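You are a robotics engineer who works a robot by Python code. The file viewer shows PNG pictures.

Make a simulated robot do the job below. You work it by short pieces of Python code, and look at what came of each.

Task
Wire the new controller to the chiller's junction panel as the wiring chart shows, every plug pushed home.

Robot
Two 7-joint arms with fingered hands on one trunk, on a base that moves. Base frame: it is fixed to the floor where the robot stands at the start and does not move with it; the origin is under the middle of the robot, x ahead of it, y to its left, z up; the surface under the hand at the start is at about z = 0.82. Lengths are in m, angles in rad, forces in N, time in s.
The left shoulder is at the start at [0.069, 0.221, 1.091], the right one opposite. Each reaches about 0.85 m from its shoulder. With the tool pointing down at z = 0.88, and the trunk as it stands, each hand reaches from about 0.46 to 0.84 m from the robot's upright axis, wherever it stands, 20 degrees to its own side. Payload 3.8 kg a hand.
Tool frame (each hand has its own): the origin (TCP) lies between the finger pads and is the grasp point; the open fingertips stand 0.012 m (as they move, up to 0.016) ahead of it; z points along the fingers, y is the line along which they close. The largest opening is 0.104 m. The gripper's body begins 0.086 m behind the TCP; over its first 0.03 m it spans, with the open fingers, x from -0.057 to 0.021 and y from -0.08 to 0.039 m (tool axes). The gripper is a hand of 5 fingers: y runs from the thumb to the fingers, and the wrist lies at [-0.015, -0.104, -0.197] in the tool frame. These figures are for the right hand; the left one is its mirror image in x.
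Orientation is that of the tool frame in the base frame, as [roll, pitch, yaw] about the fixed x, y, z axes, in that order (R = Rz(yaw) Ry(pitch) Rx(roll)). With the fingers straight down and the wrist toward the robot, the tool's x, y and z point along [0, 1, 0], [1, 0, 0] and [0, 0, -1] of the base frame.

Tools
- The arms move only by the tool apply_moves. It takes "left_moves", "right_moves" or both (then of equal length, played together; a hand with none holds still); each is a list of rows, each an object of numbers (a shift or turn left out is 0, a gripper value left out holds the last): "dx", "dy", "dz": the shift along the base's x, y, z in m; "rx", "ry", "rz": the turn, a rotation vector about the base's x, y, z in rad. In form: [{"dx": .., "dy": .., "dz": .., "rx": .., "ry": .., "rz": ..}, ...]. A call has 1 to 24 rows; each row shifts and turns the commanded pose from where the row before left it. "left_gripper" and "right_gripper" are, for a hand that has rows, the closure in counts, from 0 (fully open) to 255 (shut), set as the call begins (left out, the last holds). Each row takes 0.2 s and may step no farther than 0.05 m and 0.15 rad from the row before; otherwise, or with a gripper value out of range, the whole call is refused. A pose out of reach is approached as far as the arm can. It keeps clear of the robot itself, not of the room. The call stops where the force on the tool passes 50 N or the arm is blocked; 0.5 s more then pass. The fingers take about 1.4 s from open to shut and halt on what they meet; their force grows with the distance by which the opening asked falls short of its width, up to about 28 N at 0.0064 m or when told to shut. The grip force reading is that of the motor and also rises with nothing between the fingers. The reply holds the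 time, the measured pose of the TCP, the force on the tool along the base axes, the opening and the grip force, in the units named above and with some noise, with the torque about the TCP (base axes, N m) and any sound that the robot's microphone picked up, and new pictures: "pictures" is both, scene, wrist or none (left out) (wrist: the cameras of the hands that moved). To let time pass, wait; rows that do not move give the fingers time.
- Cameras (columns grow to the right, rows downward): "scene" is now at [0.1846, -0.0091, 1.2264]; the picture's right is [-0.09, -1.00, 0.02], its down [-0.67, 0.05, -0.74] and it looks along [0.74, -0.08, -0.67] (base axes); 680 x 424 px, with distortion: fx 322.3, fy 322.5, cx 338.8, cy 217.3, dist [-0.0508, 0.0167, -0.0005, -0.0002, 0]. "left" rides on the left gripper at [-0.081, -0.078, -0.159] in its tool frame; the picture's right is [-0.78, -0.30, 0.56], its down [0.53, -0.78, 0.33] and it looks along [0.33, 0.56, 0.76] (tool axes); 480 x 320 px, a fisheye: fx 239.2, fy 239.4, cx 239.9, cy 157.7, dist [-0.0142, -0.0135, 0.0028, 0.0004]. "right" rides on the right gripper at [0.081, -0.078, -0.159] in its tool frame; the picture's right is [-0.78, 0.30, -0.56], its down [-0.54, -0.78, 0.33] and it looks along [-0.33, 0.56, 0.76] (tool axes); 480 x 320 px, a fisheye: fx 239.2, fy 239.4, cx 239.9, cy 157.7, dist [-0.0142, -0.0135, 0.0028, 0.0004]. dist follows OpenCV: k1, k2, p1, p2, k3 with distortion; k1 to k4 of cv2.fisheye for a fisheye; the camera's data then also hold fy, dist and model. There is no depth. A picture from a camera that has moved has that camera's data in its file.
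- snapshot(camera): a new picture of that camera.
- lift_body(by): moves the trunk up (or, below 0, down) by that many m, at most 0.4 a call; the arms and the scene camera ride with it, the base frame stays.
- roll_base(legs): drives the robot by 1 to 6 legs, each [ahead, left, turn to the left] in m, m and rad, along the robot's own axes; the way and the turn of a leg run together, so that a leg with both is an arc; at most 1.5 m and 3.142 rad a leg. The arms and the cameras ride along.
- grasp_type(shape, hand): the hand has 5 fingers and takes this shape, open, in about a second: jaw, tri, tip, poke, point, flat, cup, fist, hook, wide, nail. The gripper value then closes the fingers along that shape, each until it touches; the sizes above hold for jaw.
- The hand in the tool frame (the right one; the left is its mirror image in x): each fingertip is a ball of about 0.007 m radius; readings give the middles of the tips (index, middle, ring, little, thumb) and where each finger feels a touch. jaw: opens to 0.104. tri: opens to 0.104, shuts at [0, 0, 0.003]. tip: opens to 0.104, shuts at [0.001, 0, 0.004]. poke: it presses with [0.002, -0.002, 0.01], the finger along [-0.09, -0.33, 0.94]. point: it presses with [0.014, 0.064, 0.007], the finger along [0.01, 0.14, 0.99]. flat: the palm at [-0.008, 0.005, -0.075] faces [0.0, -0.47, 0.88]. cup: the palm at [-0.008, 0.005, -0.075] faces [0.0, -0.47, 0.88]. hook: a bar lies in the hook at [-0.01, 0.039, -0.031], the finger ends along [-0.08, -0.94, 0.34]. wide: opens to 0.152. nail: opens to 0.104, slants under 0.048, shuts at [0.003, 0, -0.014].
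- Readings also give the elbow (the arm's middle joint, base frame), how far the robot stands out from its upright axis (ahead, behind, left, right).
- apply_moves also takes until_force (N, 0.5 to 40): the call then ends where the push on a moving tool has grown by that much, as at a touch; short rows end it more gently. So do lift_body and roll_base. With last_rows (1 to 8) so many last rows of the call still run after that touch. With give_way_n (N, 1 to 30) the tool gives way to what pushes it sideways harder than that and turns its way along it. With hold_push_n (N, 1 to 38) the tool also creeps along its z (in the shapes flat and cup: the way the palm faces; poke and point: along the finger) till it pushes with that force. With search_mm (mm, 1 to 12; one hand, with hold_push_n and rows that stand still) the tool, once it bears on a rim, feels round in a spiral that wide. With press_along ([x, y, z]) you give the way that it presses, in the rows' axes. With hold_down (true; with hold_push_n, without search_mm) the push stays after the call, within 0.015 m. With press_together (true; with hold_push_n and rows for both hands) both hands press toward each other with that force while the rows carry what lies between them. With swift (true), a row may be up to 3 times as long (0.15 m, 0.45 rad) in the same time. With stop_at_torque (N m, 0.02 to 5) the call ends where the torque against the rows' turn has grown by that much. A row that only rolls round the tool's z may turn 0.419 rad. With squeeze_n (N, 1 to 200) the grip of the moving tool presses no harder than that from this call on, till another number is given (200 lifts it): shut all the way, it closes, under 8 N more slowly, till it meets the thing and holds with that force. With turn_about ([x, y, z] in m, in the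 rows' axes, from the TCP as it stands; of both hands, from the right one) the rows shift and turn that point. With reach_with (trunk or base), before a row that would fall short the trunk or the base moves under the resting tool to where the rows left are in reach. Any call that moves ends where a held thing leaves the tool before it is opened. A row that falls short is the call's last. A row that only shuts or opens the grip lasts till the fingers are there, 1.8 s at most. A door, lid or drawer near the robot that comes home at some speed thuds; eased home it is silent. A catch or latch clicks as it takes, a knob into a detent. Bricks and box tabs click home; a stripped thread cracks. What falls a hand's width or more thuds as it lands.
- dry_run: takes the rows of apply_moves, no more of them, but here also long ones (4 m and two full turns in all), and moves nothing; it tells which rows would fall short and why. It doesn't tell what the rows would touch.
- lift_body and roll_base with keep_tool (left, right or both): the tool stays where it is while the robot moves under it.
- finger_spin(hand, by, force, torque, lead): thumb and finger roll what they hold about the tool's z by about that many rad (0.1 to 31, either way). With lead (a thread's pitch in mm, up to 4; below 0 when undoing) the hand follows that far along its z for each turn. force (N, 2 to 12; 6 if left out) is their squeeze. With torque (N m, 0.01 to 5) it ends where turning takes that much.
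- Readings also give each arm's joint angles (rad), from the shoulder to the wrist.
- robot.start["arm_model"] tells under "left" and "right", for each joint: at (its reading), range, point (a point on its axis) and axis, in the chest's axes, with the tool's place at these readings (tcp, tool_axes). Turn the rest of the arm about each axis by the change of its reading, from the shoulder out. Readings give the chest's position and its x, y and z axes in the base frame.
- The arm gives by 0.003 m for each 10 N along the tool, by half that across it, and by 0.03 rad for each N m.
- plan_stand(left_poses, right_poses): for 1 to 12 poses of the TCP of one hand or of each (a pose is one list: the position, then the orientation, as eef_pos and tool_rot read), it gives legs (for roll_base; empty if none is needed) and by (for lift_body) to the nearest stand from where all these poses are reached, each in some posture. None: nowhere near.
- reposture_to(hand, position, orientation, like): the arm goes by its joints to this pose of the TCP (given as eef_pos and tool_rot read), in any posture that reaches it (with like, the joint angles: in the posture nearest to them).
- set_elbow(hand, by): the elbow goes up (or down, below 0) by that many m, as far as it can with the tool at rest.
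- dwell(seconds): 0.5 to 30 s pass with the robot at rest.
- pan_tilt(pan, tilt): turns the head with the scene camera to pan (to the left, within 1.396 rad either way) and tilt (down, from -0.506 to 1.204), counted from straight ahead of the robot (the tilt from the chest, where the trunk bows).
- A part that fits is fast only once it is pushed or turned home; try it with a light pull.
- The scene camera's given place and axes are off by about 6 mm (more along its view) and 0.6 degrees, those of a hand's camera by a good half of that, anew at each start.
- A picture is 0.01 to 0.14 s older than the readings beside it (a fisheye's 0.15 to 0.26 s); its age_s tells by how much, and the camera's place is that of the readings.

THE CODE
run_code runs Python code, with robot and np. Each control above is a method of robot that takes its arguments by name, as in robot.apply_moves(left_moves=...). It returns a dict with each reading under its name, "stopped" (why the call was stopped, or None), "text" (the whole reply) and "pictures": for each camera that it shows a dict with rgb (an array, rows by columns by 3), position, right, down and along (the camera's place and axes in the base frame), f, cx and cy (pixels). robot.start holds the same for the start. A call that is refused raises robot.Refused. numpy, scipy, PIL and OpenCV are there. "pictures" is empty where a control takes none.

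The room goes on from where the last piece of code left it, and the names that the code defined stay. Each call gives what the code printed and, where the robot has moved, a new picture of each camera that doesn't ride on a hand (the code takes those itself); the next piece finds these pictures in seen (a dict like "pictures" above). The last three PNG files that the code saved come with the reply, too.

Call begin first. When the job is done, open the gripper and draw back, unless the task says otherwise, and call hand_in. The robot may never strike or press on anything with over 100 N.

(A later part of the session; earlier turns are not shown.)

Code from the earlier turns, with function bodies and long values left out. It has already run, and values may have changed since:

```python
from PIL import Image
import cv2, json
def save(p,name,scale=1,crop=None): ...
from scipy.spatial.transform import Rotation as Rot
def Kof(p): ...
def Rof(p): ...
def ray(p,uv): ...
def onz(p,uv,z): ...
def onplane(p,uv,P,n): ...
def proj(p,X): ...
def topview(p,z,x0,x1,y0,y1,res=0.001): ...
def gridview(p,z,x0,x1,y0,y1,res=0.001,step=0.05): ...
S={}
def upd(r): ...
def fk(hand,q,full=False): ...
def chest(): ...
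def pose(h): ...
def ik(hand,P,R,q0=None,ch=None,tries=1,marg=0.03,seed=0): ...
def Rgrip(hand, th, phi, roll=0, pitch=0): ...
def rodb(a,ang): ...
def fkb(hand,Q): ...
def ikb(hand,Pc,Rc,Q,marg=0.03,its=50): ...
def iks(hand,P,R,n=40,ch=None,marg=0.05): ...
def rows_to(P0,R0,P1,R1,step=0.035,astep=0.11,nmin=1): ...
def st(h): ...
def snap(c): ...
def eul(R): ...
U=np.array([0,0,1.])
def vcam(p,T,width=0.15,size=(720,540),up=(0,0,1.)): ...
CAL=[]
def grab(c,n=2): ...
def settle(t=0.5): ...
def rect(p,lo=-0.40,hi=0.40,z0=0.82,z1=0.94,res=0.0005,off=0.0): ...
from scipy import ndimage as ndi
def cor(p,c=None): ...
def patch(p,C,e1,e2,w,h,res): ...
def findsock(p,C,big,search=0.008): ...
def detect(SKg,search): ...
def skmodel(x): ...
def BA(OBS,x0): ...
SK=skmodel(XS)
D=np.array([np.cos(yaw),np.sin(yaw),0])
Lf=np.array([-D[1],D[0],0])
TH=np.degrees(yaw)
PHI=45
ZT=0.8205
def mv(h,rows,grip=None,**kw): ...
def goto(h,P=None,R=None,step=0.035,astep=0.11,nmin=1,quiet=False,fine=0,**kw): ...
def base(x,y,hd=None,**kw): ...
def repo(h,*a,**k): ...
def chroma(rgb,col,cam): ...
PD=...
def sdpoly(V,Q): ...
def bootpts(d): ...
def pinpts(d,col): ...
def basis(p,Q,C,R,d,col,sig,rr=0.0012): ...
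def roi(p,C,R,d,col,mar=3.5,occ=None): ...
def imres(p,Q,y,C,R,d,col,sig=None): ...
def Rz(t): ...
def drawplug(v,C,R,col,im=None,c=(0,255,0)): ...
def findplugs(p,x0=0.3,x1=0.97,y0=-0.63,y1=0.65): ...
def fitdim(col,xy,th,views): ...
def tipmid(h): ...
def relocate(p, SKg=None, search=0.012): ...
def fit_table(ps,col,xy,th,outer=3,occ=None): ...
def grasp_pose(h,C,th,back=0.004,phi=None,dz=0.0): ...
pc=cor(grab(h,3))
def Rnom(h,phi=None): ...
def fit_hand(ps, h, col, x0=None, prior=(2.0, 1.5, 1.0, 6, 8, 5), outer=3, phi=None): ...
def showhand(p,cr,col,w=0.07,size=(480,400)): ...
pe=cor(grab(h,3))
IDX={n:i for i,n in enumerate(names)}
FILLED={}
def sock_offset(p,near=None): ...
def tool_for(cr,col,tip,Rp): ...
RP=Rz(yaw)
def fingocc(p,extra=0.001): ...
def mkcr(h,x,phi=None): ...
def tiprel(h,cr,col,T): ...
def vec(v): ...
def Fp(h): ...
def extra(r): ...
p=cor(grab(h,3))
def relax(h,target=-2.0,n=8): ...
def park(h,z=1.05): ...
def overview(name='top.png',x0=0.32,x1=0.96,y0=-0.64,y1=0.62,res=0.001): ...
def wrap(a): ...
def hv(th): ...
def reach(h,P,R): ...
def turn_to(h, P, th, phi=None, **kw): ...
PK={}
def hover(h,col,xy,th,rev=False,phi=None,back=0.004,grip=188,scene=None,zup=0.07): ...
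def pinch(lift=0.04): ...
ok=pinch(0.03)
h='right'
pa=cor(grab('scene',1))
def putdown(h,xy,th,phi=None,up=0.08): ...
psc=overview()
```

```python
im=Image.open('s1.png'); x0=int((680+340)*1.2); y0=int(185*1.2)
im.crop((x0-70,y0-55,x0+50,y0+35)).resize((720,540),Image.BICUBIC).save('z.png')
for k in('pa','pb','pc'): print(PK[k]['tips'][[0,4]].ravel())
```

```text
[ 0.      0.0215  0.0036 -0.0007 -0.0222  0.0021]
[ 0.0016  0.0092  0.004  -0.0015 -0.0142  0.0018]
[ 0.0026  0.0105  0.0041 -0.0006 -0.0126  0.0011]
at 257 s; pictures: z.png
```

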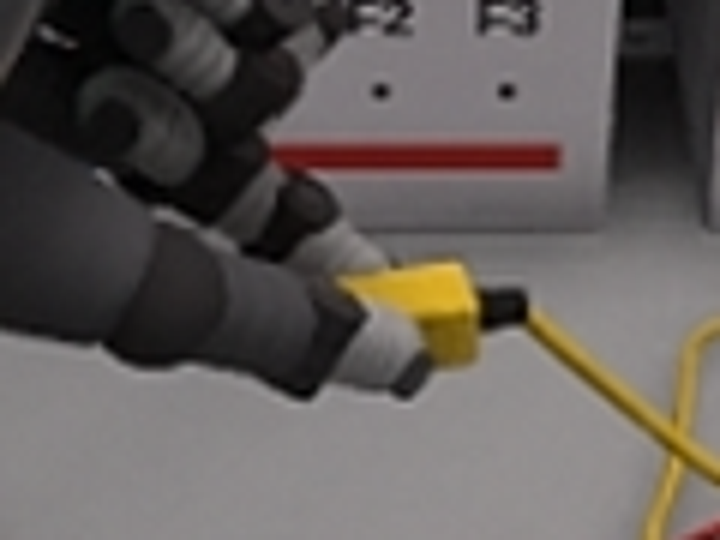

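```python
print(reach('left',*grasp_pose('left',[0.668,0.158,0],88)))
ims=hover('left','Y',(0.668,0.158),88,scene=psc); save(np.hstack(ims),'r.png')
```

```text
every row is in reach
left fingertips at the last pose, as now bent (base frame): [[0.677, 0.154, 0.827], [0.661, 0.126, 0.87], [0.658, 0.131, 0.888], [0.657, 0.134, 0.9], [0.653, 0.155, 0.829]]
scene [0.6683 0.1576] 82.0 0.044 wrist [0.6697 0.1609] 80.6 0.098
left [0.6664 0.1512 0.8559] q [ 1.52  0.2  -1.48  1.44  0.37 -1.84  0.74] F [-0.3, -0.1, -0.3] gap 0.028 gf 0.1 elbow [0.4259, 0.3474, 1.0143]
at 263 s; pictures: scene, r.png
```

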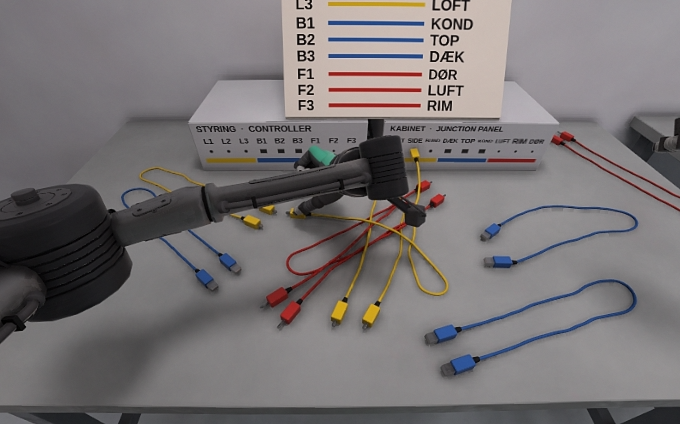

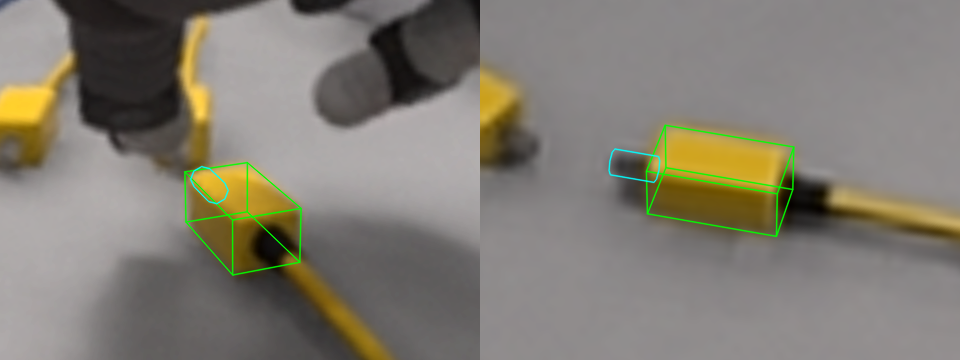

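```python
ok=pinch(0.03); print(ok)
for k in('pa','pb','pc'): print(PK[k]['tips'][[0,4]].ravel())
settle(2); st('left')
save(np.hstack(PK['ims2']),'r.png')
```

```text
touch dz -0.6 True close dz -0.0 open fit [ 1.  -1.7  0.7  0.   0.  -0.1] [1.7148 5.6314 0.    ] 0.138
left [0.6666 0.1545 0.8608] q [ 1.52  0.22 -1.48  1.46  0.38 -1.84  0.73] F [-0.3, 0.3, 0.2] gap 0.0083 gf 12.3 elbow [0.4285, 0.3504, 1.016]
False
[ 0.0001  0.0214  0.0041  0.     -0.0209  0.0038]
[-0.0014  0.0102  0.0049  0.     -0.013   0.0013]
[-0.0014  0.0102  0.0049  0.0001 -0.0145  0.0025]
left [0.6665 0.1545 0.8608] q [ 1.52  0.22 -1.48  1.46  0.38 -1.84  0.73] F [0.9, -0.6, 0.1] gap 0.0073 gf 12.3 elbow [0.4285, 0.3504, 1.016]
at 275 s; pictures: scene, r.png
```

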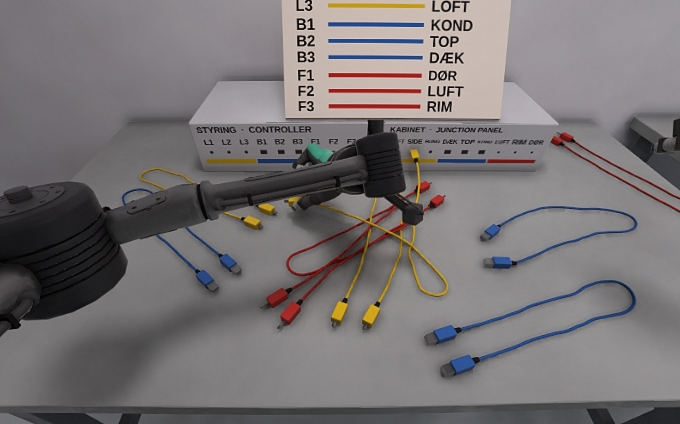

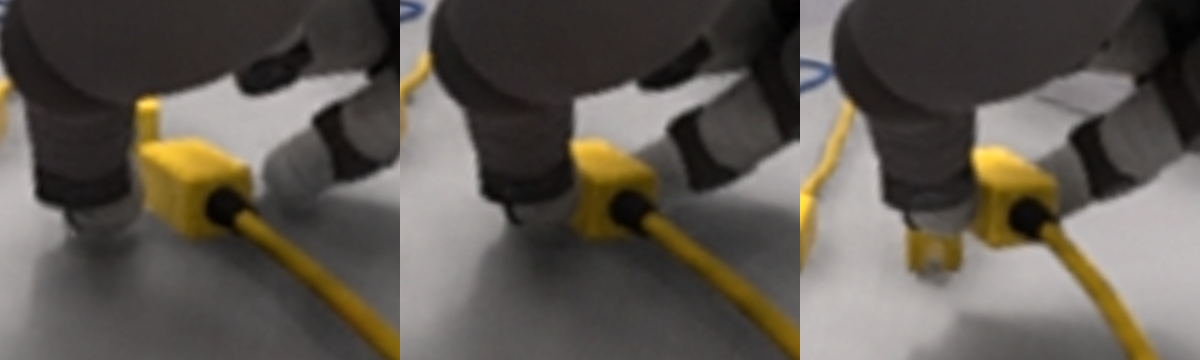

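```python
h='left'; ps=[cor(grab(h,1))]
goto(h,pose(h)[0]-U*0.022,step=0.012)
for k in range(3):
    settle(2); print(S[h+'_finger_gap'],S[h+'_finger_force'],np.array(S[h+'_fingertips'])[[0,4]].ravel()); ps.append(cor(grab(h,2)))
print([l for l in robot.dwell(seconds=0.5)['text'].split('\n') if l.startswith('left')])
save(np.hstack([np.clip(vcam(p,p['tool'][0],0.06,(400,360))['rgb']*1.2,0,255).astype(np.uint8) for p in ps]),'r.png')
```

```text
0.0083 12.4 [-0.0014  0.0102  0.0049 -0.0008 -0.014   0.0033]
0.0082 12.9 [-0.0014  0.0102  0.0049  0.0001 -0.0145  0.0032]
0.0075 13.0 [-0.0014  0.0102  0.0049  0.0001 -0.0145  0.0032]
['left_eef_pos: [0.6663, 0.1542, 0.8386]', 'left_tool_rot: [-3.139, -0.783, 1.416]', 'left_contact_force: [0.1, -0.2, 0.2]', 'left_mean force: [0.01, 0.02, -0.17]', 'left_torque: [0.0, 0.02, -0.02]', 'left_finger_gap: 0.0075', 'left_finger_force: 12.6', 'left_shape: tip', 'left_fingertips: [[-0.0014, 0.0102, 0.0049], [0.0084, -0.0027, -0.0579], [0.0255, -0.0043, -0.0658], [0.0369, -0.0062, -0.0707], [0.0001, -0.0145, 0.0032]]', 'left_touch: [[-0.0012, 0.0061, 0.0039], -, -, -, [-0.0002, -0.0091, 0.003]]', 'left_joint angles: [1.487, 0.211, -1.501, 1.438, 0.349, -1.81, 0.752]', 'left_elbow: [0.4233, 0.3502, 1.0107]']
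at 282 s; pictures: scene, r.png
```

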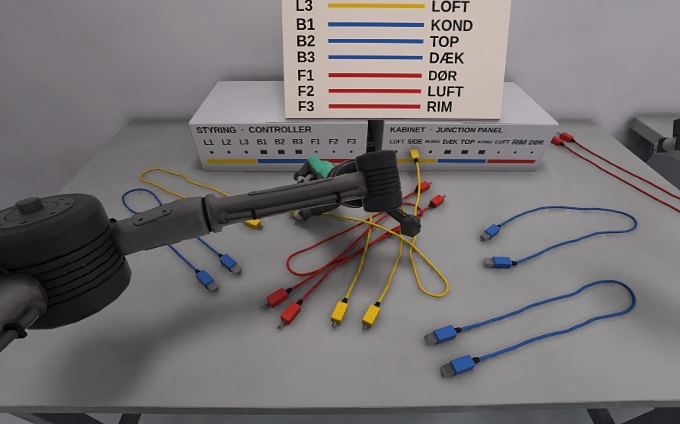

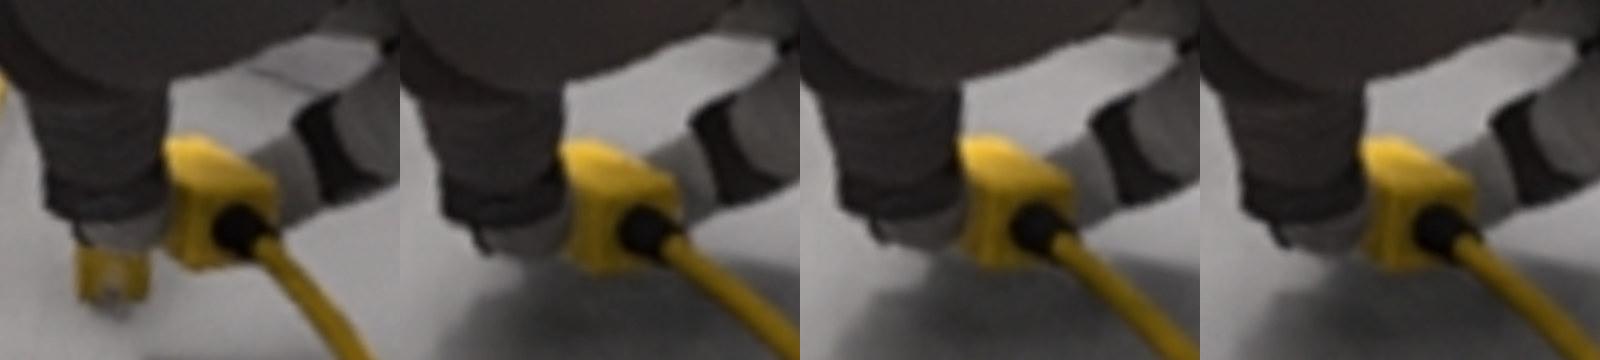

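```python
def bootfit(p,h,phi=None):
    # centre of the black boot in the picture, given as left/up (mm) on the plane through its nominal place
    P,R=p['tool']; c,r=mkcr(h,np.zeros(6),phi); C=P+R@(c-r[:,0]*0.019); Rp=R@r
    im,X,ok=patch(p,C,Rp[:,1],Rp[:,2],0.006,0.006,0.0002); g=ndi.gaussian_filter(im.max(2),6)
    i=np.unravel_index(np.argmin(g),g.shape); return (Rp.T@(X[i]-C)*1000)[1:]
def approach(h,col,name,x,roll=0,phi=None,via=True):
    j=IDX[name]; cr=mkcr(h,x,phi); Rp=RP@Rot.from_euler('x',roll,degrees=True).as_matrix()
    P,R=tool_for(cr,col,SK[j]-D*0.012,Rp)
    if via:
        r=turn_to(h,P-D*0.07+U*0.04,TH,phi,step=0.02)
        if r['stopped']: print(r['stopped']); return None
    goto(h,P-D*0.02+U*0.02,R,step=0.02,until_force=6); settle(); pu=cor(grab(h,3))
    goto(h,P,R,step=0.01,until_force=6); goto(h,P,R,fine=2); settle()
    p=cor(grab(h,3)); off=sock_offset(p); print('off',off[0]*1000,off[1],round(off[2],2),'upper',sock_offset(pu)[0]*1000,'boot',bootfit(pu,h,phi),bootfit(p,h,phi)); st(h)
    IN.update(h=h,col=col,name=name,cr=cr,Rp=Rp,T=SK[j]+off[0],p=p,pu=pu,phi=phi)
    v=vcam(p,SK[j]-D*0.02,0.16,(640,400)); im=np.clip(v['rgb']*1.4,0,255).astype(np.uint8)
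    for u in proj(v,SK+off[0]): cv2.circle(im,(int(u[0]),int(u[1])),3,(0,255,0),1)
    return np.hstack([showhand(pu,cr,col,0.06),im])
IN={}
print('right ref',[bootfit(q,'right') for q in (pc,pe,p)])
print('left',[bootfit(q,'left') for q in (PK['pa'],PK['pb'],PK['pc'],ps[-1])])
goto(h,pose(h)[0]+U*0.07,step=0.02)
im=approach('left','Y','L1',[1,1.0,0,0,0,0]); save(im,'r.png')
```

```text
right ref [array([-2.2,  0.4]), array([-6.,  6.]), array([-0.4, -0.2])]
left [array([1.8, 2.4]), array([0.8, 2. ]), array([0.6, 0.6]), array([0.8, 0.2])]
off [ 1.2735 -0.224   0.5888] ['B2', 'B3', 'F1', 'F2'] 0.05 upper [ 1.4612  0.3729 -0.2798] boot [ 2.2 -1.4] [ 1.  -0.4]
left [0.7771 0.339  0.8759] q [ 1.51  0.98 -1.36  1.32  2.05 -0.7  -1.8 ] F [1.0, -0.1, 0.4] gap 0.0077 gf 12.9 elbow [0.3388, 0.5502, 1.0457]
at 295 s; pictures: scene, r.png
```

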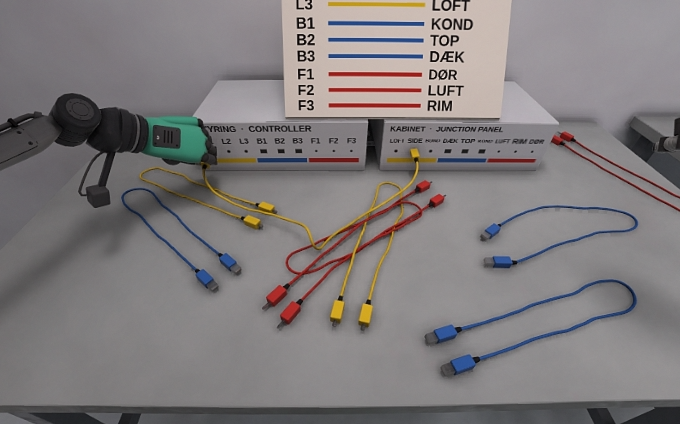

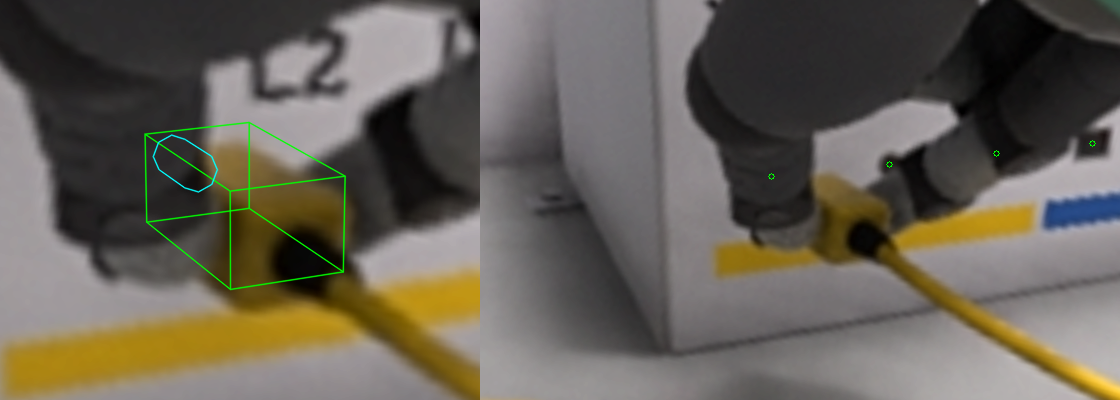

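```python
MOUNT={}
for hh,pl_ in(('right',CAL[:10]),('left',CAL[10:20])):
    ts=[q['tool'][1].T@(q['position']-q['tool'][0]) for q in pl_]; rs=Rot.from_matrix([q['tool'][1].T@Rof(q) for q in pl_])
    MOUNT[hh]=(np.median(ts,0),rs.mean().as_matrix()); print(np.std(ts,0),(rs*rs.mean().inv()).magnitude().max())
_grab=grab
def grab(c,n=2):
    p=_grab(c,n)
    if c!='scene':
        R=Rof(p)@MOUNT[c][1].T; p['tool']=(p['position']-R@MOUNT[c][0],R)
    return p
settle(); q=cor(grab('left',4)); print(q['tool'][0],pose('left')[0])
ims=[]
for p in (ps[-1],IN['pu'],IN['p'],q):
    p['occ']=fingocc(p); x,cr,e,sd=fit_hand([p],'left','Y',prior=(1.5,1.5,1.5,3,4,3)); print(x.round(1),round(e,3),bootfit(p,'left')); ims.append(showhand(p,cr,'Y',0.05,(400,360)))
save(np.hstack(ims),'r.png')
```

```text
[0.0007 0.0008 0.0006] 0.003951889122284153
[0.0007 0.0008 0.0009] 0.0027265235783789266
[0.777  0.3394 0.8762] [0.7771 0.3391 0.8759]
[-1.2 -1.2  0.   3.8 -0.7 -2.8] 0.184 [0.8 0.2]
[-10.8   6.2   0.4  -8.8   1.1   3.9] 0.532 [ 2.2 -1.4]
[-4.2  2.  -0.1 -0.2 -1.2  4.4] 0.329 [ 1.  -0.4]
[-5.2  2.1 -0.1  0.7 -0.8  3.7] 0.33 [ 0.8 -0.8]
at 296 s; pictures: scene, r.png
```

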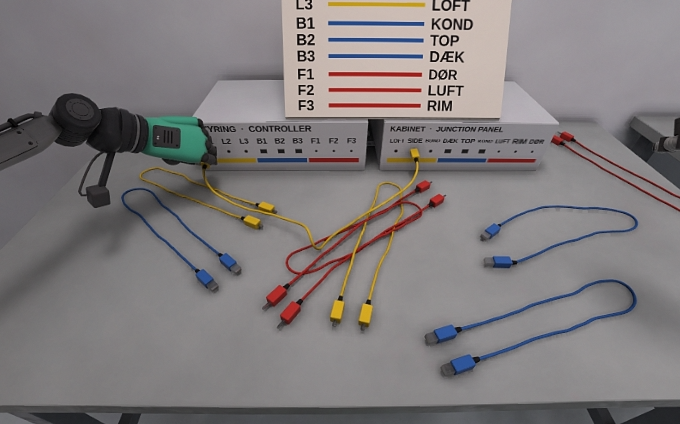

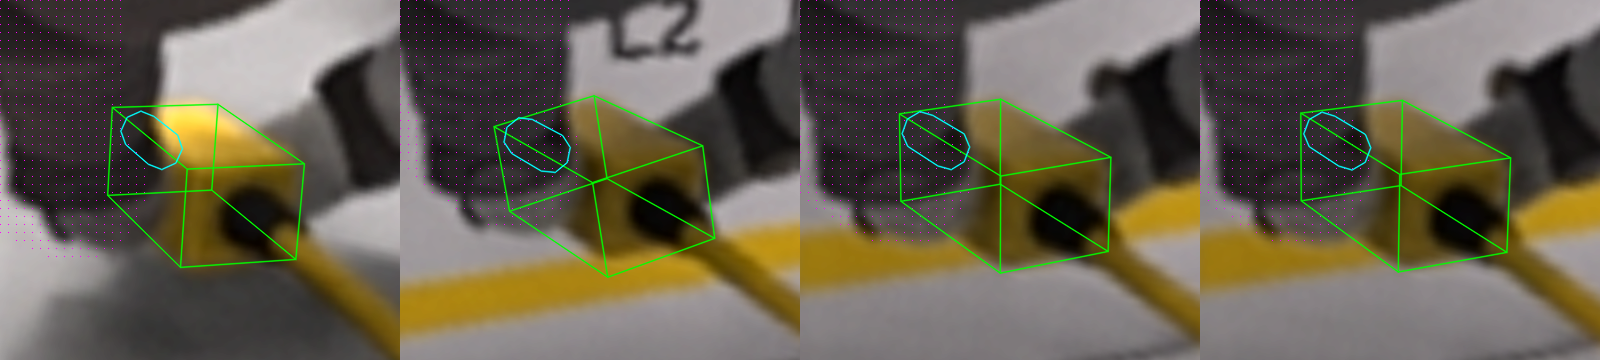

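```python
def heard(r): return [l for l in extra(r) if 'heard' in l or 'went' in l or 'search' in l or 'stopped' in l]
def insert(x=None,push=17,mm=4,dy=0,dz=0):
    h,col,T=IN['h'],IN['col'],IN['T']
    if x is not None: IN['cr']=mkcr(h,x,IN['phi'])
    cr=IN['cr']; P,R=tool_for(cr,col,T-D*0.005+Lf*dy*.001+U*dz*.001,IN['Rp']); goto(h,P,R,step=0.005,fine=3); settle(); print('start',tiprel(h,cr,col,T).round(1),Fp(h))
    r=mv(h,[vec(D*0.001)]*12,until_force=3); print('touch',tiprel(h,cr,col,T).round(1),Fp(h),bool(r['stopped']))
    t0=S['clock']; r=mv(h,[{}]*3,hold_push_n=push,search_mm=mm,press_along=[float(a) for a in D])
    print('search',round(S['clock']-t0,1),tiprel(h,cr,col,T).round(1),Fp(h),S[h+'_finger_gap'],S[h+'_finger_force'],extra(r))
    return 'snap' in r['text'] or 'click' in r['text']
def pushon(fmax=20,n=14,after=2):
    h,col,T,cr=IN['h'],IN['col'],IN['T'],IN['cr']; sn=False; log=[]
    for k in range(n):
        F=Fp(h); lat=np.clip(np.array([0,F[1],F[2]])*0.0001,-0.0005,0.0005)
        r=mv(h,[vec(D*0.001+RP@lat),{},{},{}]); hd=heard(r); log.append('%.1f:%.0f%s'%(tiprel(h,cr,col,T)[0],-Fp(h)[0],str(hd) if hd else ''))
        if sn: after-=1
        sn=sn or 'snap' in r['text'] or 'click' in r['text']
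        if r['stopped'] or Fp(h)[0]<-fmax or after<=0: break
    print('push',' '.join(log),tiprel(h,cr,col,T).round(1),Fp(h),S[h+'_finger_gap'],S[h+'_finger_force']); return sn
def look(name='r.png',prev=None):
    h=IN['h']; p=cor(grab(h,3)); v=vcam(p,SK[IDX[IN['name']]]-D*0.02,0.10,(500,400)); ims=[np.clip(v['rgb']*1.5,0,255).astype(np.uint8)]
    q=cor(grab('scene',2)); ims.append(vcam(q,SK[IDX[IN['name']]]-D*0.02,0.16,(500,400))['rgb'])
    save(np.hstack(ims),name)
sn=insert([0,0.8,-0.5,0,0,0]); print(sn); look()
```

```text
start [-5.8  0.7 -0.4] [-0.3  0.5 -0.3]
touch [1.4 0.8 1.2] [-2.  -0.8 -1.1] True
search 5.7 [10.7  0.7 -1.4] [-5.6  0.7  0.2] 0.006 27.6 ['the left tool went since the first touch: [0.009, -0.0012, -0.0024]', 'heard: snap', 'stopped in row 3 (left hand): it sank and bears again, or is held from two sides; the commanded pose is now the measured one']
True
at 309 s; pictures: scene, r.png
```

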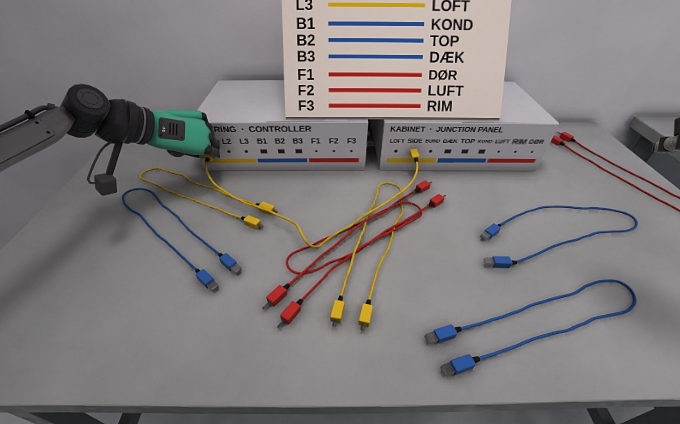

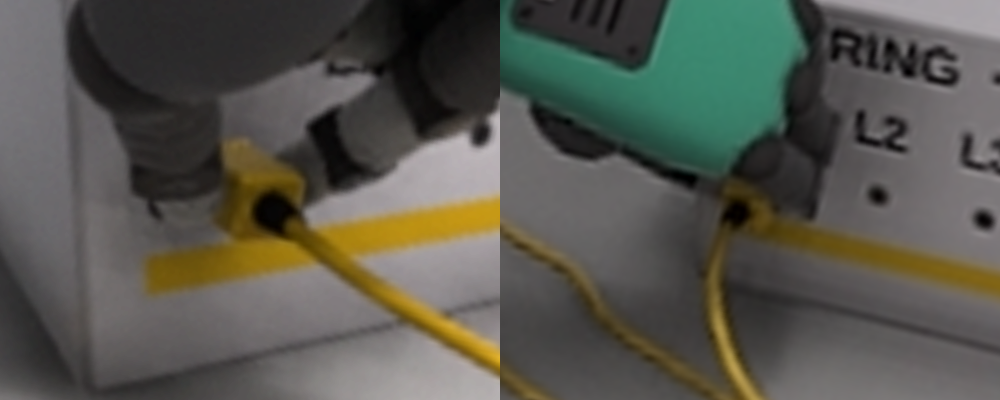

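```python
def release(grip=203,side=0):
    h=IN['h']; name=IN['name']; relax(h)
    mv(h,[vec(Lf*side*0.0007)]*3+[{}],grip=grip); F=Fp(h)
    r=mv(h,[vec(U*0.004-D*0.0005)]*5+[vec(U*0.01-D*0.012)]*3,until_force=8); 
    if heard(r): print(heard(r))
    FILLED[name]=IN['col']; settle(); print('released',F,Fp(h))
def verify(name,h,col=None,fn='r.png'):
    j=IDX[name]; col=col or FILLED[name]; p=cor(grab(h,3)); o=sock_offset(p); C=SK[j]+o[0]-D*PD[col]['L']/2
    v=vcam(p,C,0.08,(450,360)); im=np.clip(v['rgb']*1.4,0,255).astype(np.uint8); drawplug(v,C,IN.get('Rp',RP),col,im)
    q=cor(grab('scene',2)); v2=vcam(q,C,0.16,(450,360))
    if fn: save(np.hstack([im,v2['rgb']]),fn)
    return im
release(); verify('L1','left'); park('left'); psc=overview()
for o in findplugs(psc,x1=0.79): print(o[0],np.round(o[1:],3))
```

```text
released [ 0.8 -0.6  0. ] [ 0.1 -1.2  0.8]
Y [  0.686   0.218 704.   ]
Y [  0.651   0.239 587.   ]
Y [  0.468   0.097 446.   ]
Y [  0.46    0.059 447.   ]
R [  0.735  -0.09  536.   ]
R [  0.691  -0.106 504.   ]
R [  0.496   0.183 491.   ]
R [  0.469   0.162 453.   ]
B [  0.608  -0.182 441.   ]
B [  0.564   0.266 411.   ]
B [  0.538  -0.17  489.   ]
B [  0.534   0.296 398.   ]
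B [  0.426  -0.043 425.   ]
B [  0.385  -0.053 413.   ]
at 320 s; pictures: scene, r.png, top.png
```

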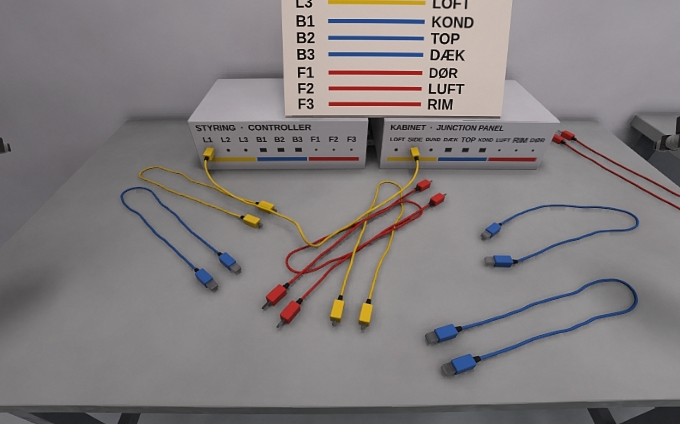

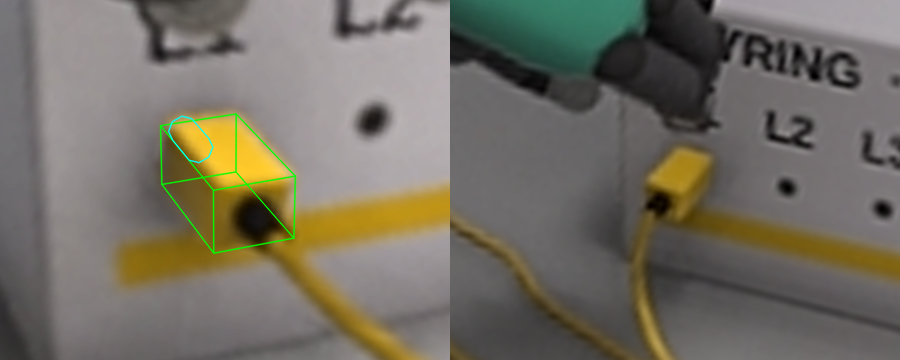

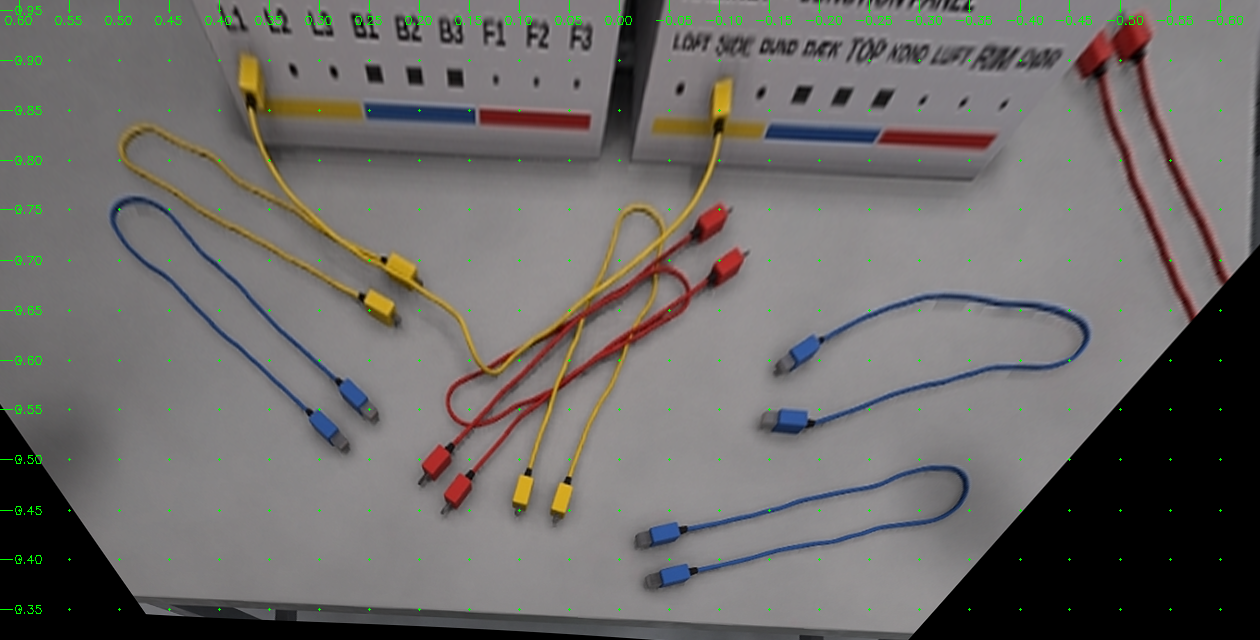

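```python
base(0.06,0.03); psc=cor(grab('scene',2))
ims=hover('right','R',(0.691,-0.106),-55,scene=psc); save(np.hstack(ims),'r.png')
```

```text
base [0.0619, 0.0278, -0.062] None
scene [ 0.6904 -0.1042] -55.3 0.049 wrist [ 0.6901 -0.1053] -53.9 0.076
right [ 0.686  -0.099   0.8543] q [ 1.55  0.54 -1.54  1.75  0.39 -1.32  0.43] F [0.0, 0.8, -0.1] gap 0.0258 gf 0.1 elbow [0.3669, -0.3373, 1.0283]
at 327 s; pictures: scene, r.png
```

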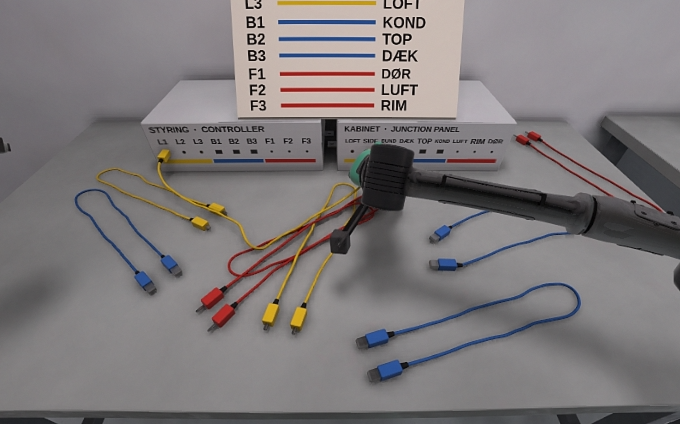

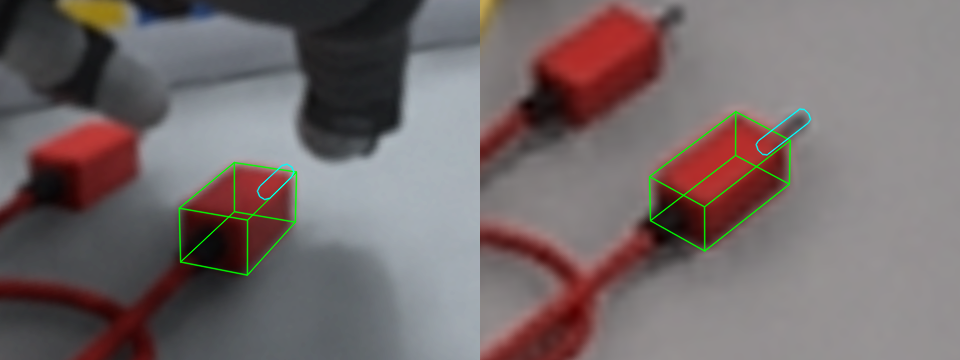

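```python
def touches(h):
    return [l for l in robot.dwell(seconds=0.5)['text'].split('\n') if l.startswith(h+'_touch')]
pinch(0.025); h='right'; print(touches(h),[bootfit(PK[k],h) for k in('pa','pb','pc')])
save(np.hstack(PK['ims2']),'r2.png')
if S[h+'_finger_force']>10:
    turn_to(h,[0.70,-0.22,0.865],-35,step=0.012); st(h)
    im=approach(h,'R','RIM',[PK['xa'][0],-1.3,-0.3,0,0,0]); save(im,'r.png')
```

```text
touch dz 0.5 True close dz 1.9 open fit [ 0.9  0.9 -1.2  0.   0.   1. ] [ 1.6346 -0.0744  0.    ] 0.077
right [ 0.686  -0.1004  0.8573] q [ 1.56  0.56 -1.54  1.77  0.4  -1.31  0.42] F [-0.1, -0.1, 1.1] gap 0.0096 gf 12.3 elbow [0.3656, -0.3432, 1.0279]
['right_touch: [[0.002, 0.0074, 0.0043], -, -, -, [0.0003, -0.0067, 0.0025]]'] [array([-4. ,  0.4]), array([-2.2, -0.2]), array([-2.2,  1.2])]
right [ 0.6993 -0.222   0.8632] q [ 1.59  1.01 -1.55  1.84  0.69 -0.72 -0.08] F [-0.4, 0.0, 0.5] gap 0.0096 gf 12.7 elbow [0.2775, -0.4417, 1.0537]
off [-0.7543  0.2843  0.1571] ['BUND', 'DAEK', 'DOR'] 0.06 upper [-0.4407  0.0854  0.6966] boot [-2.   1.2] [-2.   0.6]
right [ 0.7404 -0.2889  0.8753] q [ 1.59  0.99 -1.46  1.3   2.17 -0.72 -1.91] F [-0.3, 0.5, 0.1] gap 0.0121 gf 12.3 elbow [0.2828, -0.436, 1.0528]
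at 353 s; pictures: scene, r2.png, r.png
```

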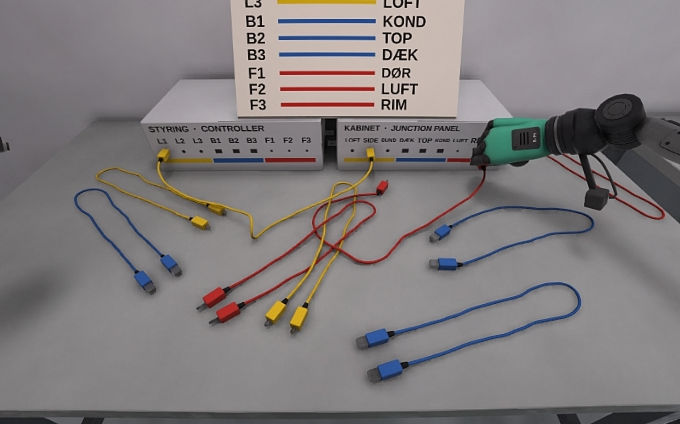

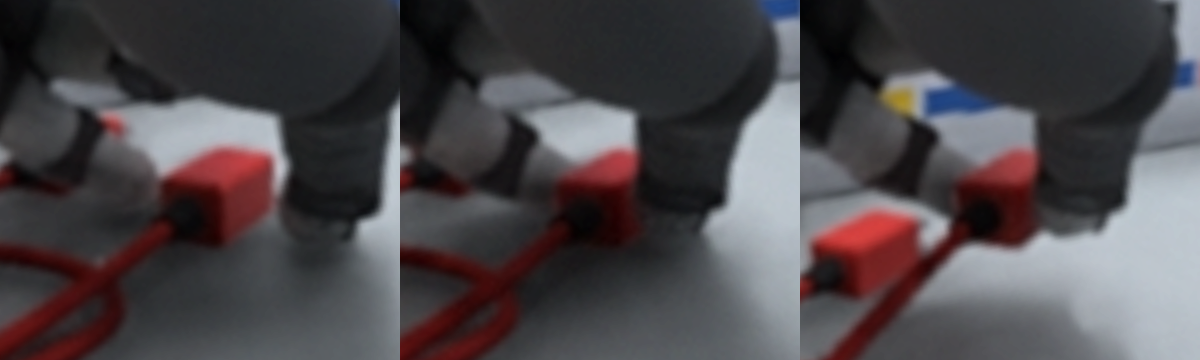

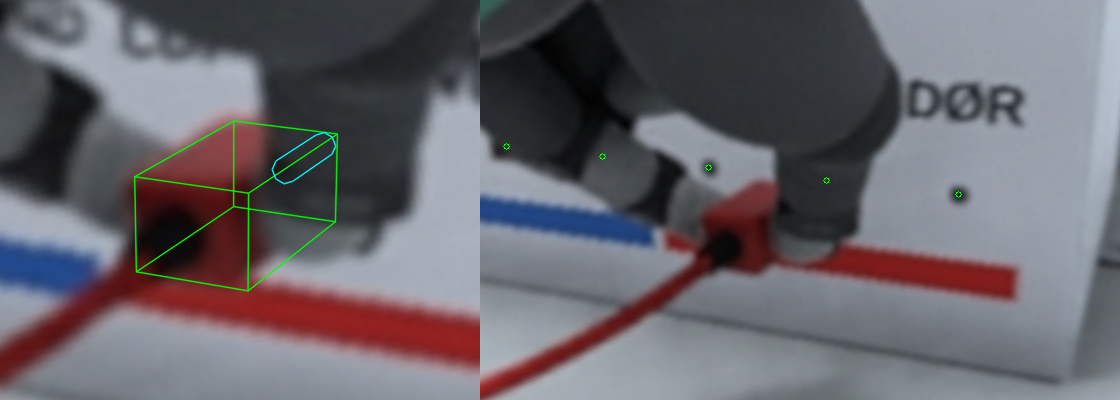

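```python
sn=insert([0.9,-1.3,0.6,0,-1,0]); print(sn); look()
```

```text
start [-5.8  1.4  0.1] [ 0.7 -0.9 -0.7]
touch [ 7.4  2.  -0.1] [-1.2 -1.3 -0.7] False
search 9.4 [19.  -1.7 -0.9] [-6.1 -1.3  0.5] 0.0103 28.2 ['the right tool went since the first touch: [0.0102, -0.0043, -0.0007]', 'heard: snap', 'stopped in row 3 (right hand): it sank and bears again, or is held from two sides; the commanded pose is now the measured one']
True
at 371 s; pictures: scene, r.png
```

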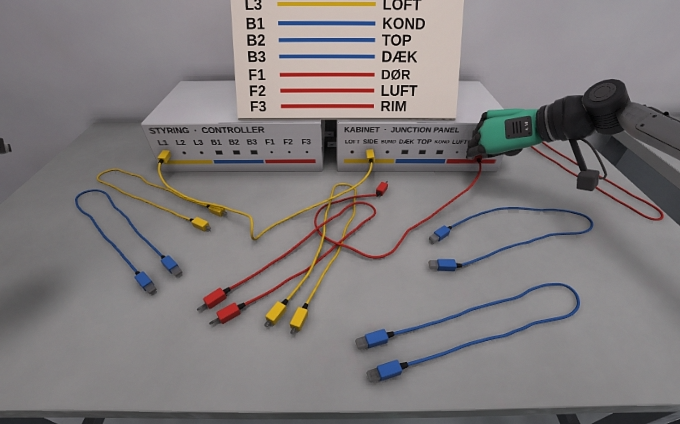

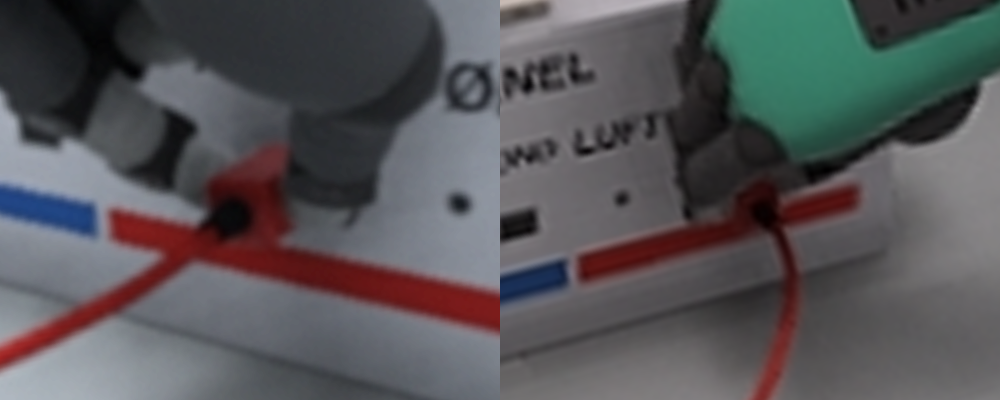

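```python
release(); verify('RIM','right'); park('right'); psc=overview(x0=0.35,x1=0.92,y0=-0.45,y1=0.5)
for o in findplugs(psc,x1=0.79): print(o[0],np.round(o[1:],3))
```

```text
released [ 0.9  0.4 -0.6] [-0.7 -0.  -0.3]
Y [  0.687   0.217 665.   ]
Y [  0.652   0.24  569.   ]
Y [  0.47    0.091 511.   ]
Y [  0.46    0.059 477.   ]
R [  0.734  -0.097 453.   ]
R [  0.497   0.18  541.   ]
R [  0.472   0.156 503.   ]
B [  0.608  -0.182 449.   ]
B [  0.564   0.267 395.   ]
B [  0.539  -0.169 487.   ]
B [  0.533   0.296 399.   ]
B [  0.426  -0.042 431.   ]
B [  0.385  -0.052 415.   ]
at 381 s; pictures: scene, r.png, top.png
```

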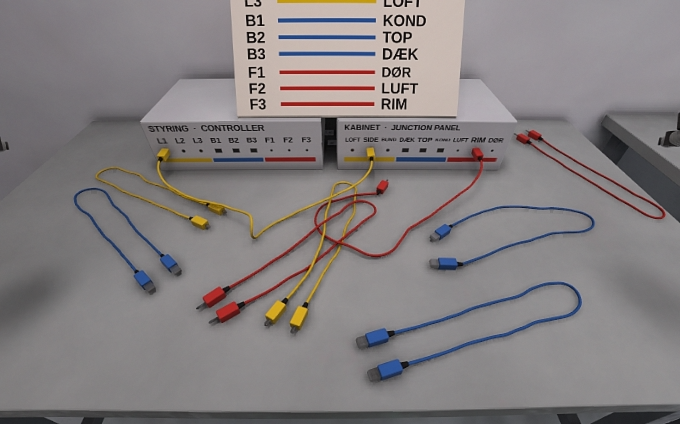

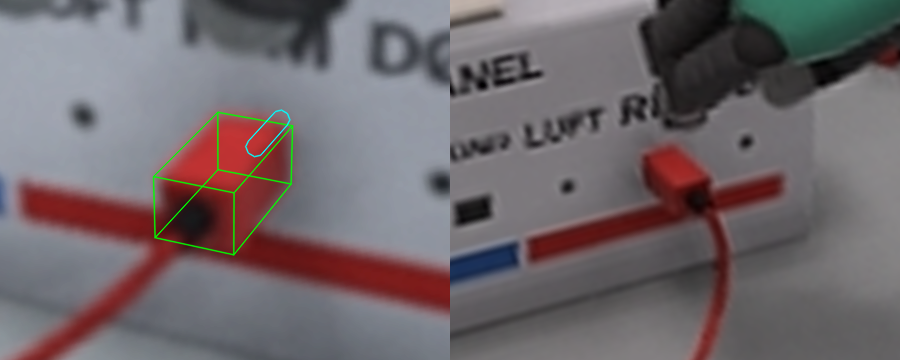

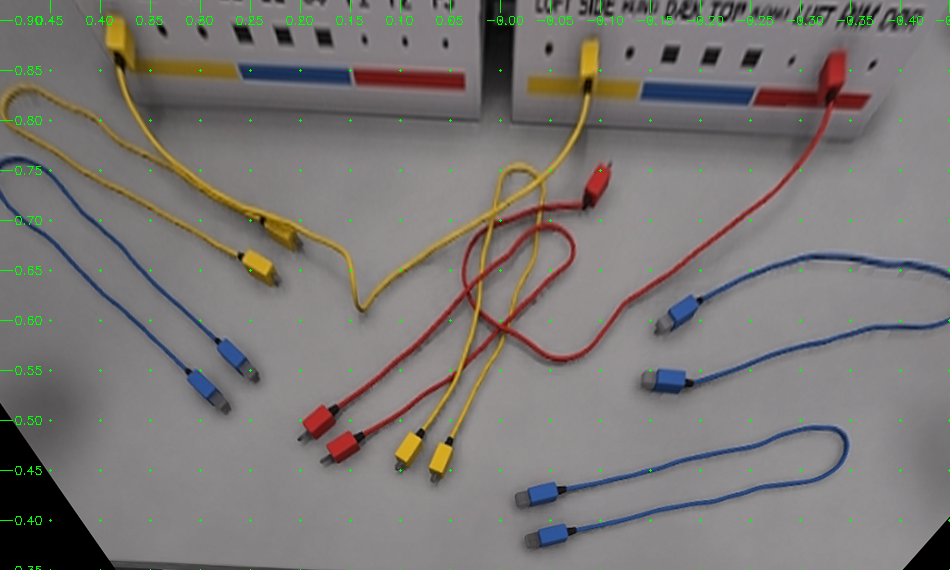

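```python
def hover(h,col,xy,th,rev=False,phi=None,back=0.005,grip=190,scene=None,zup=0.07,via=None,hz=0.025):
    phi=PHI if phi is None else phi
    C,t1,e1=fit_table([scene],col,xy,th) if scene is not None else (np.r_[xy,ZT+0.006],th,0)
    P,R=grasp_pose(h,C,t1+180*rev,back,phi)
    P0=pose(h)[0]; o=np.zeros(3) if via is None else np.r_[via,0]
    if P0[2]<P[2]+zup-0.01: goto(h,[P0[0],P0[1],P[2]+zup])
    turn_to(h,P+o+U*zup,t1+180*rev,phi,grip=grip); r=goto(h,P+o+U*hz,R,step=0.02,until_force=6)
    if via is not None and not r['stopped']: goto(h,P+U*hz,R,step=0.01,until_force=6)
    settle()
    p=cor(grab(h,3)); C2,t2,e2=fit_table([p],col,C[:2],t1,occ=fingocc(p))
    print('scene',C[:2],round(t1,1),round(e1,3),'wrist',C2[:2],round(t2,1),round(e2,3)); st(h)
    d=hv(t1); dc=C2-C
    if scene is not None: Cm=C+dc-0.5*d*(dc@d); tm=t1+wrap(t2-t1)*0.5
    else: Cm,tm=C2,t2
    PK.update(h=h,col=col,C=Cm,th=tm,rev=rev,phi=phi,back=back,dis=np.linalg.norm(dc),dth=wrap(t2-t1))
    v=vcam(p,C2+U*0.008,0.12,(480,360)); ims=[drawplug(v,C2,Rz(np.radians(t2)),col,np.clip(v['rgb']*1.3,0,255).astype(np.uint8))]
    if scene is not None: v=vcam(scene,C,0.10,(480,360)); ims.append(drawplug(v,C,Rz(np.radians(t1)),col))
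    PK['ims']=ims; return ims
base(0.06,0.12); psc=cor(grab('scene',2))
ims=hover('right','R',(0.734,-0.097),-28,scene=psc,via=(-0.02,-0.03),hz=0.02); save(np.hstack(ims),'r.png')
```

```text
base [0.0587, 0.122, -0.066] None
scene [ 0.7316 -0.0954] -32.4 0.131 wrist [ 0.7309 -0.0958] -30.1 0.098
right [ 0.7266 -0.0905  0.8489] q [ 1.47  0.85 -1.41  1.7   0.69 -0.73 -0.18] F [0.2, 0.0, 0.2] gap 0.0276 gf 0.0 elbow [0.3047, -0.3197, 1.0219]
at 391 s; pictures: scene, r.png
```

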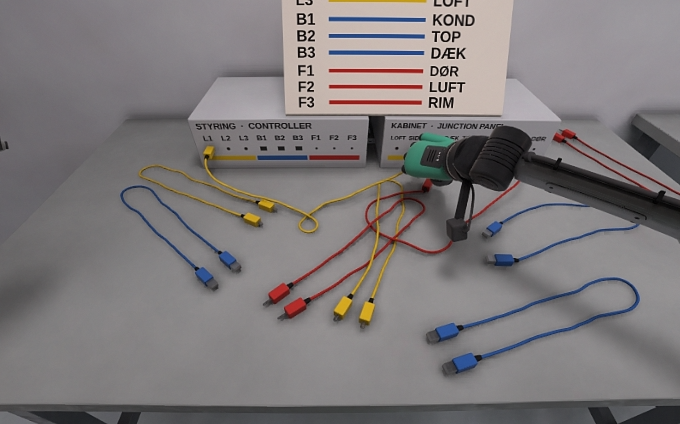

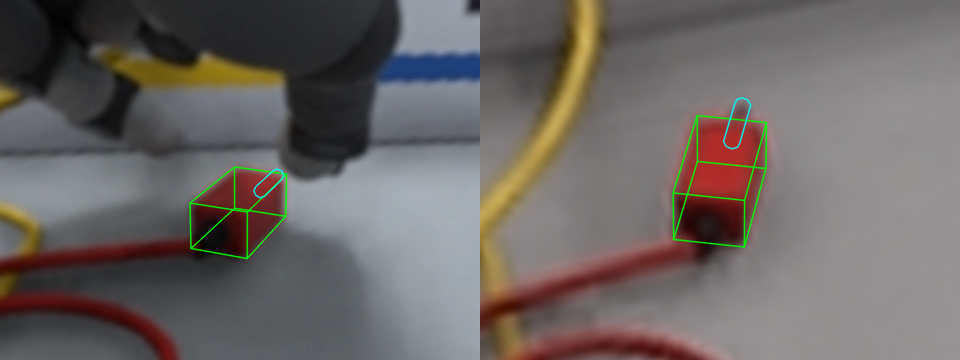

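```python
pinch(0.012); h='right'; print(touches(h),[bootfit(PK[k],h) for k in('pa','pb','pc')])
save(np.hstack(PK['ims2']),'r2.png')
if S[h+'_finger_force']>10:
    goto(h,pose(h)[0]+[-0.04,-0.01,0.02],step=0.012); goto(h,pose(h)[0]+[0,0,0.06],step=0.02)
    im=approach(h,'R','F3',[PK['xa'][0],-1.3,0.3,0,0,0]); save(im,'r.png')
```

```text
touch dz -0.1 True close dz 0.0 open fit [ 0.7  0.8  0.6  0.   0.  -0.2] [-2.7867  0.3045  0.    ] 0.082
right [ 0.724  -0.0902  0.8413] q [ 1.47  0.86 -1.44  1.7   0.68 -0.7  -0.18] F [-0.5, -0.2, 1.1] gap 0.0051 gf 12.6 elbow [0.3057, -0.3176, 1.025]
['right_touch: [[0.0006, 0.0079, 0.0053], -, -, -, [-0.0012, -0.0066, 0.0021]]'] [array([-1.8, -0.6]), array([-1.8,  0.6]), array([-6. ,  3.8])]
off [-1.0748  0.1021  0.6959] ['L2', 'L3', 'B1', 'B2'] 0.06 upper [ 0.5622  0.8575 -1.5076] boot [-5.   3.6] [-4.6  2.8]
right [0.7569 0.057  0.8745] q [ 1.58  0.55 -1.45  1.38  1.42 -0.57 -1.06] F [0.2, -0.1, 0.7] gap 0.005 gf 12.8 elbow [0.3669, -0.2508, 1.0363]
at 414 s; pictures: scene, r2.png, r.png
```

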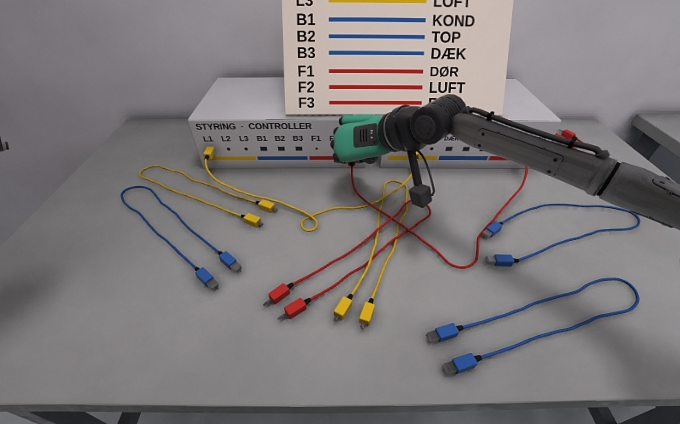

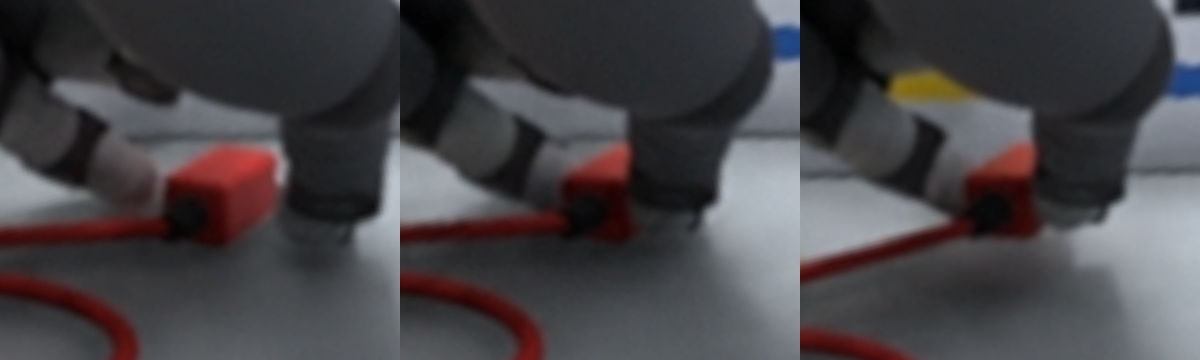

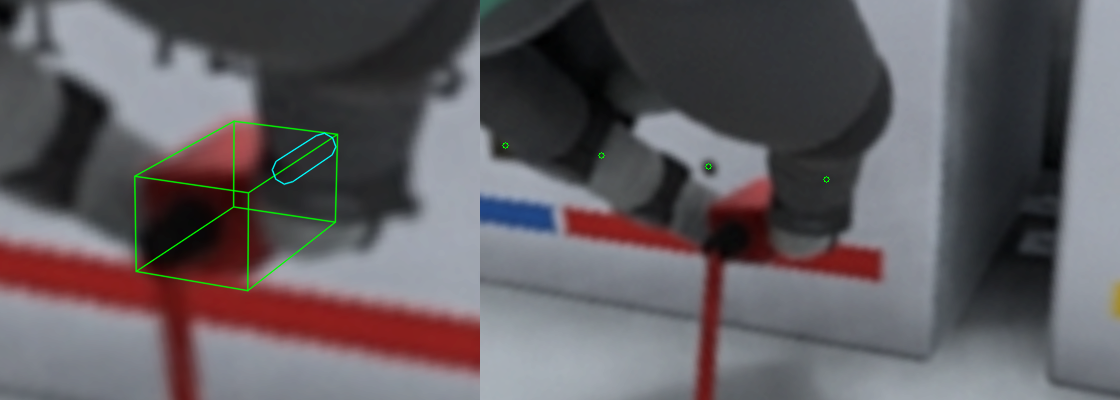

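```python
sn=insert([1.0,-2.2,0.6,0,0,0]); print(sn); look()
```

```text
start [-4.2 -1.2 -0.1] [ 0.6 -0.2 -0.2]
touch [-1.4 -0.6  1.1] [-1.7 -0.1 -0.4] True
search 6.6 [ 3.9  1.4 -1.9] [-0.   0.3  0.1] 0.0 6.4 ['the right tool went since the first touch: [0.0028, 0.0, -0.0025]', 'stopped in row 3 (right hand): the held thing left the tool; the commanded pose is now the measured one']
False
at 427 s; pictures: scene, r.png
```

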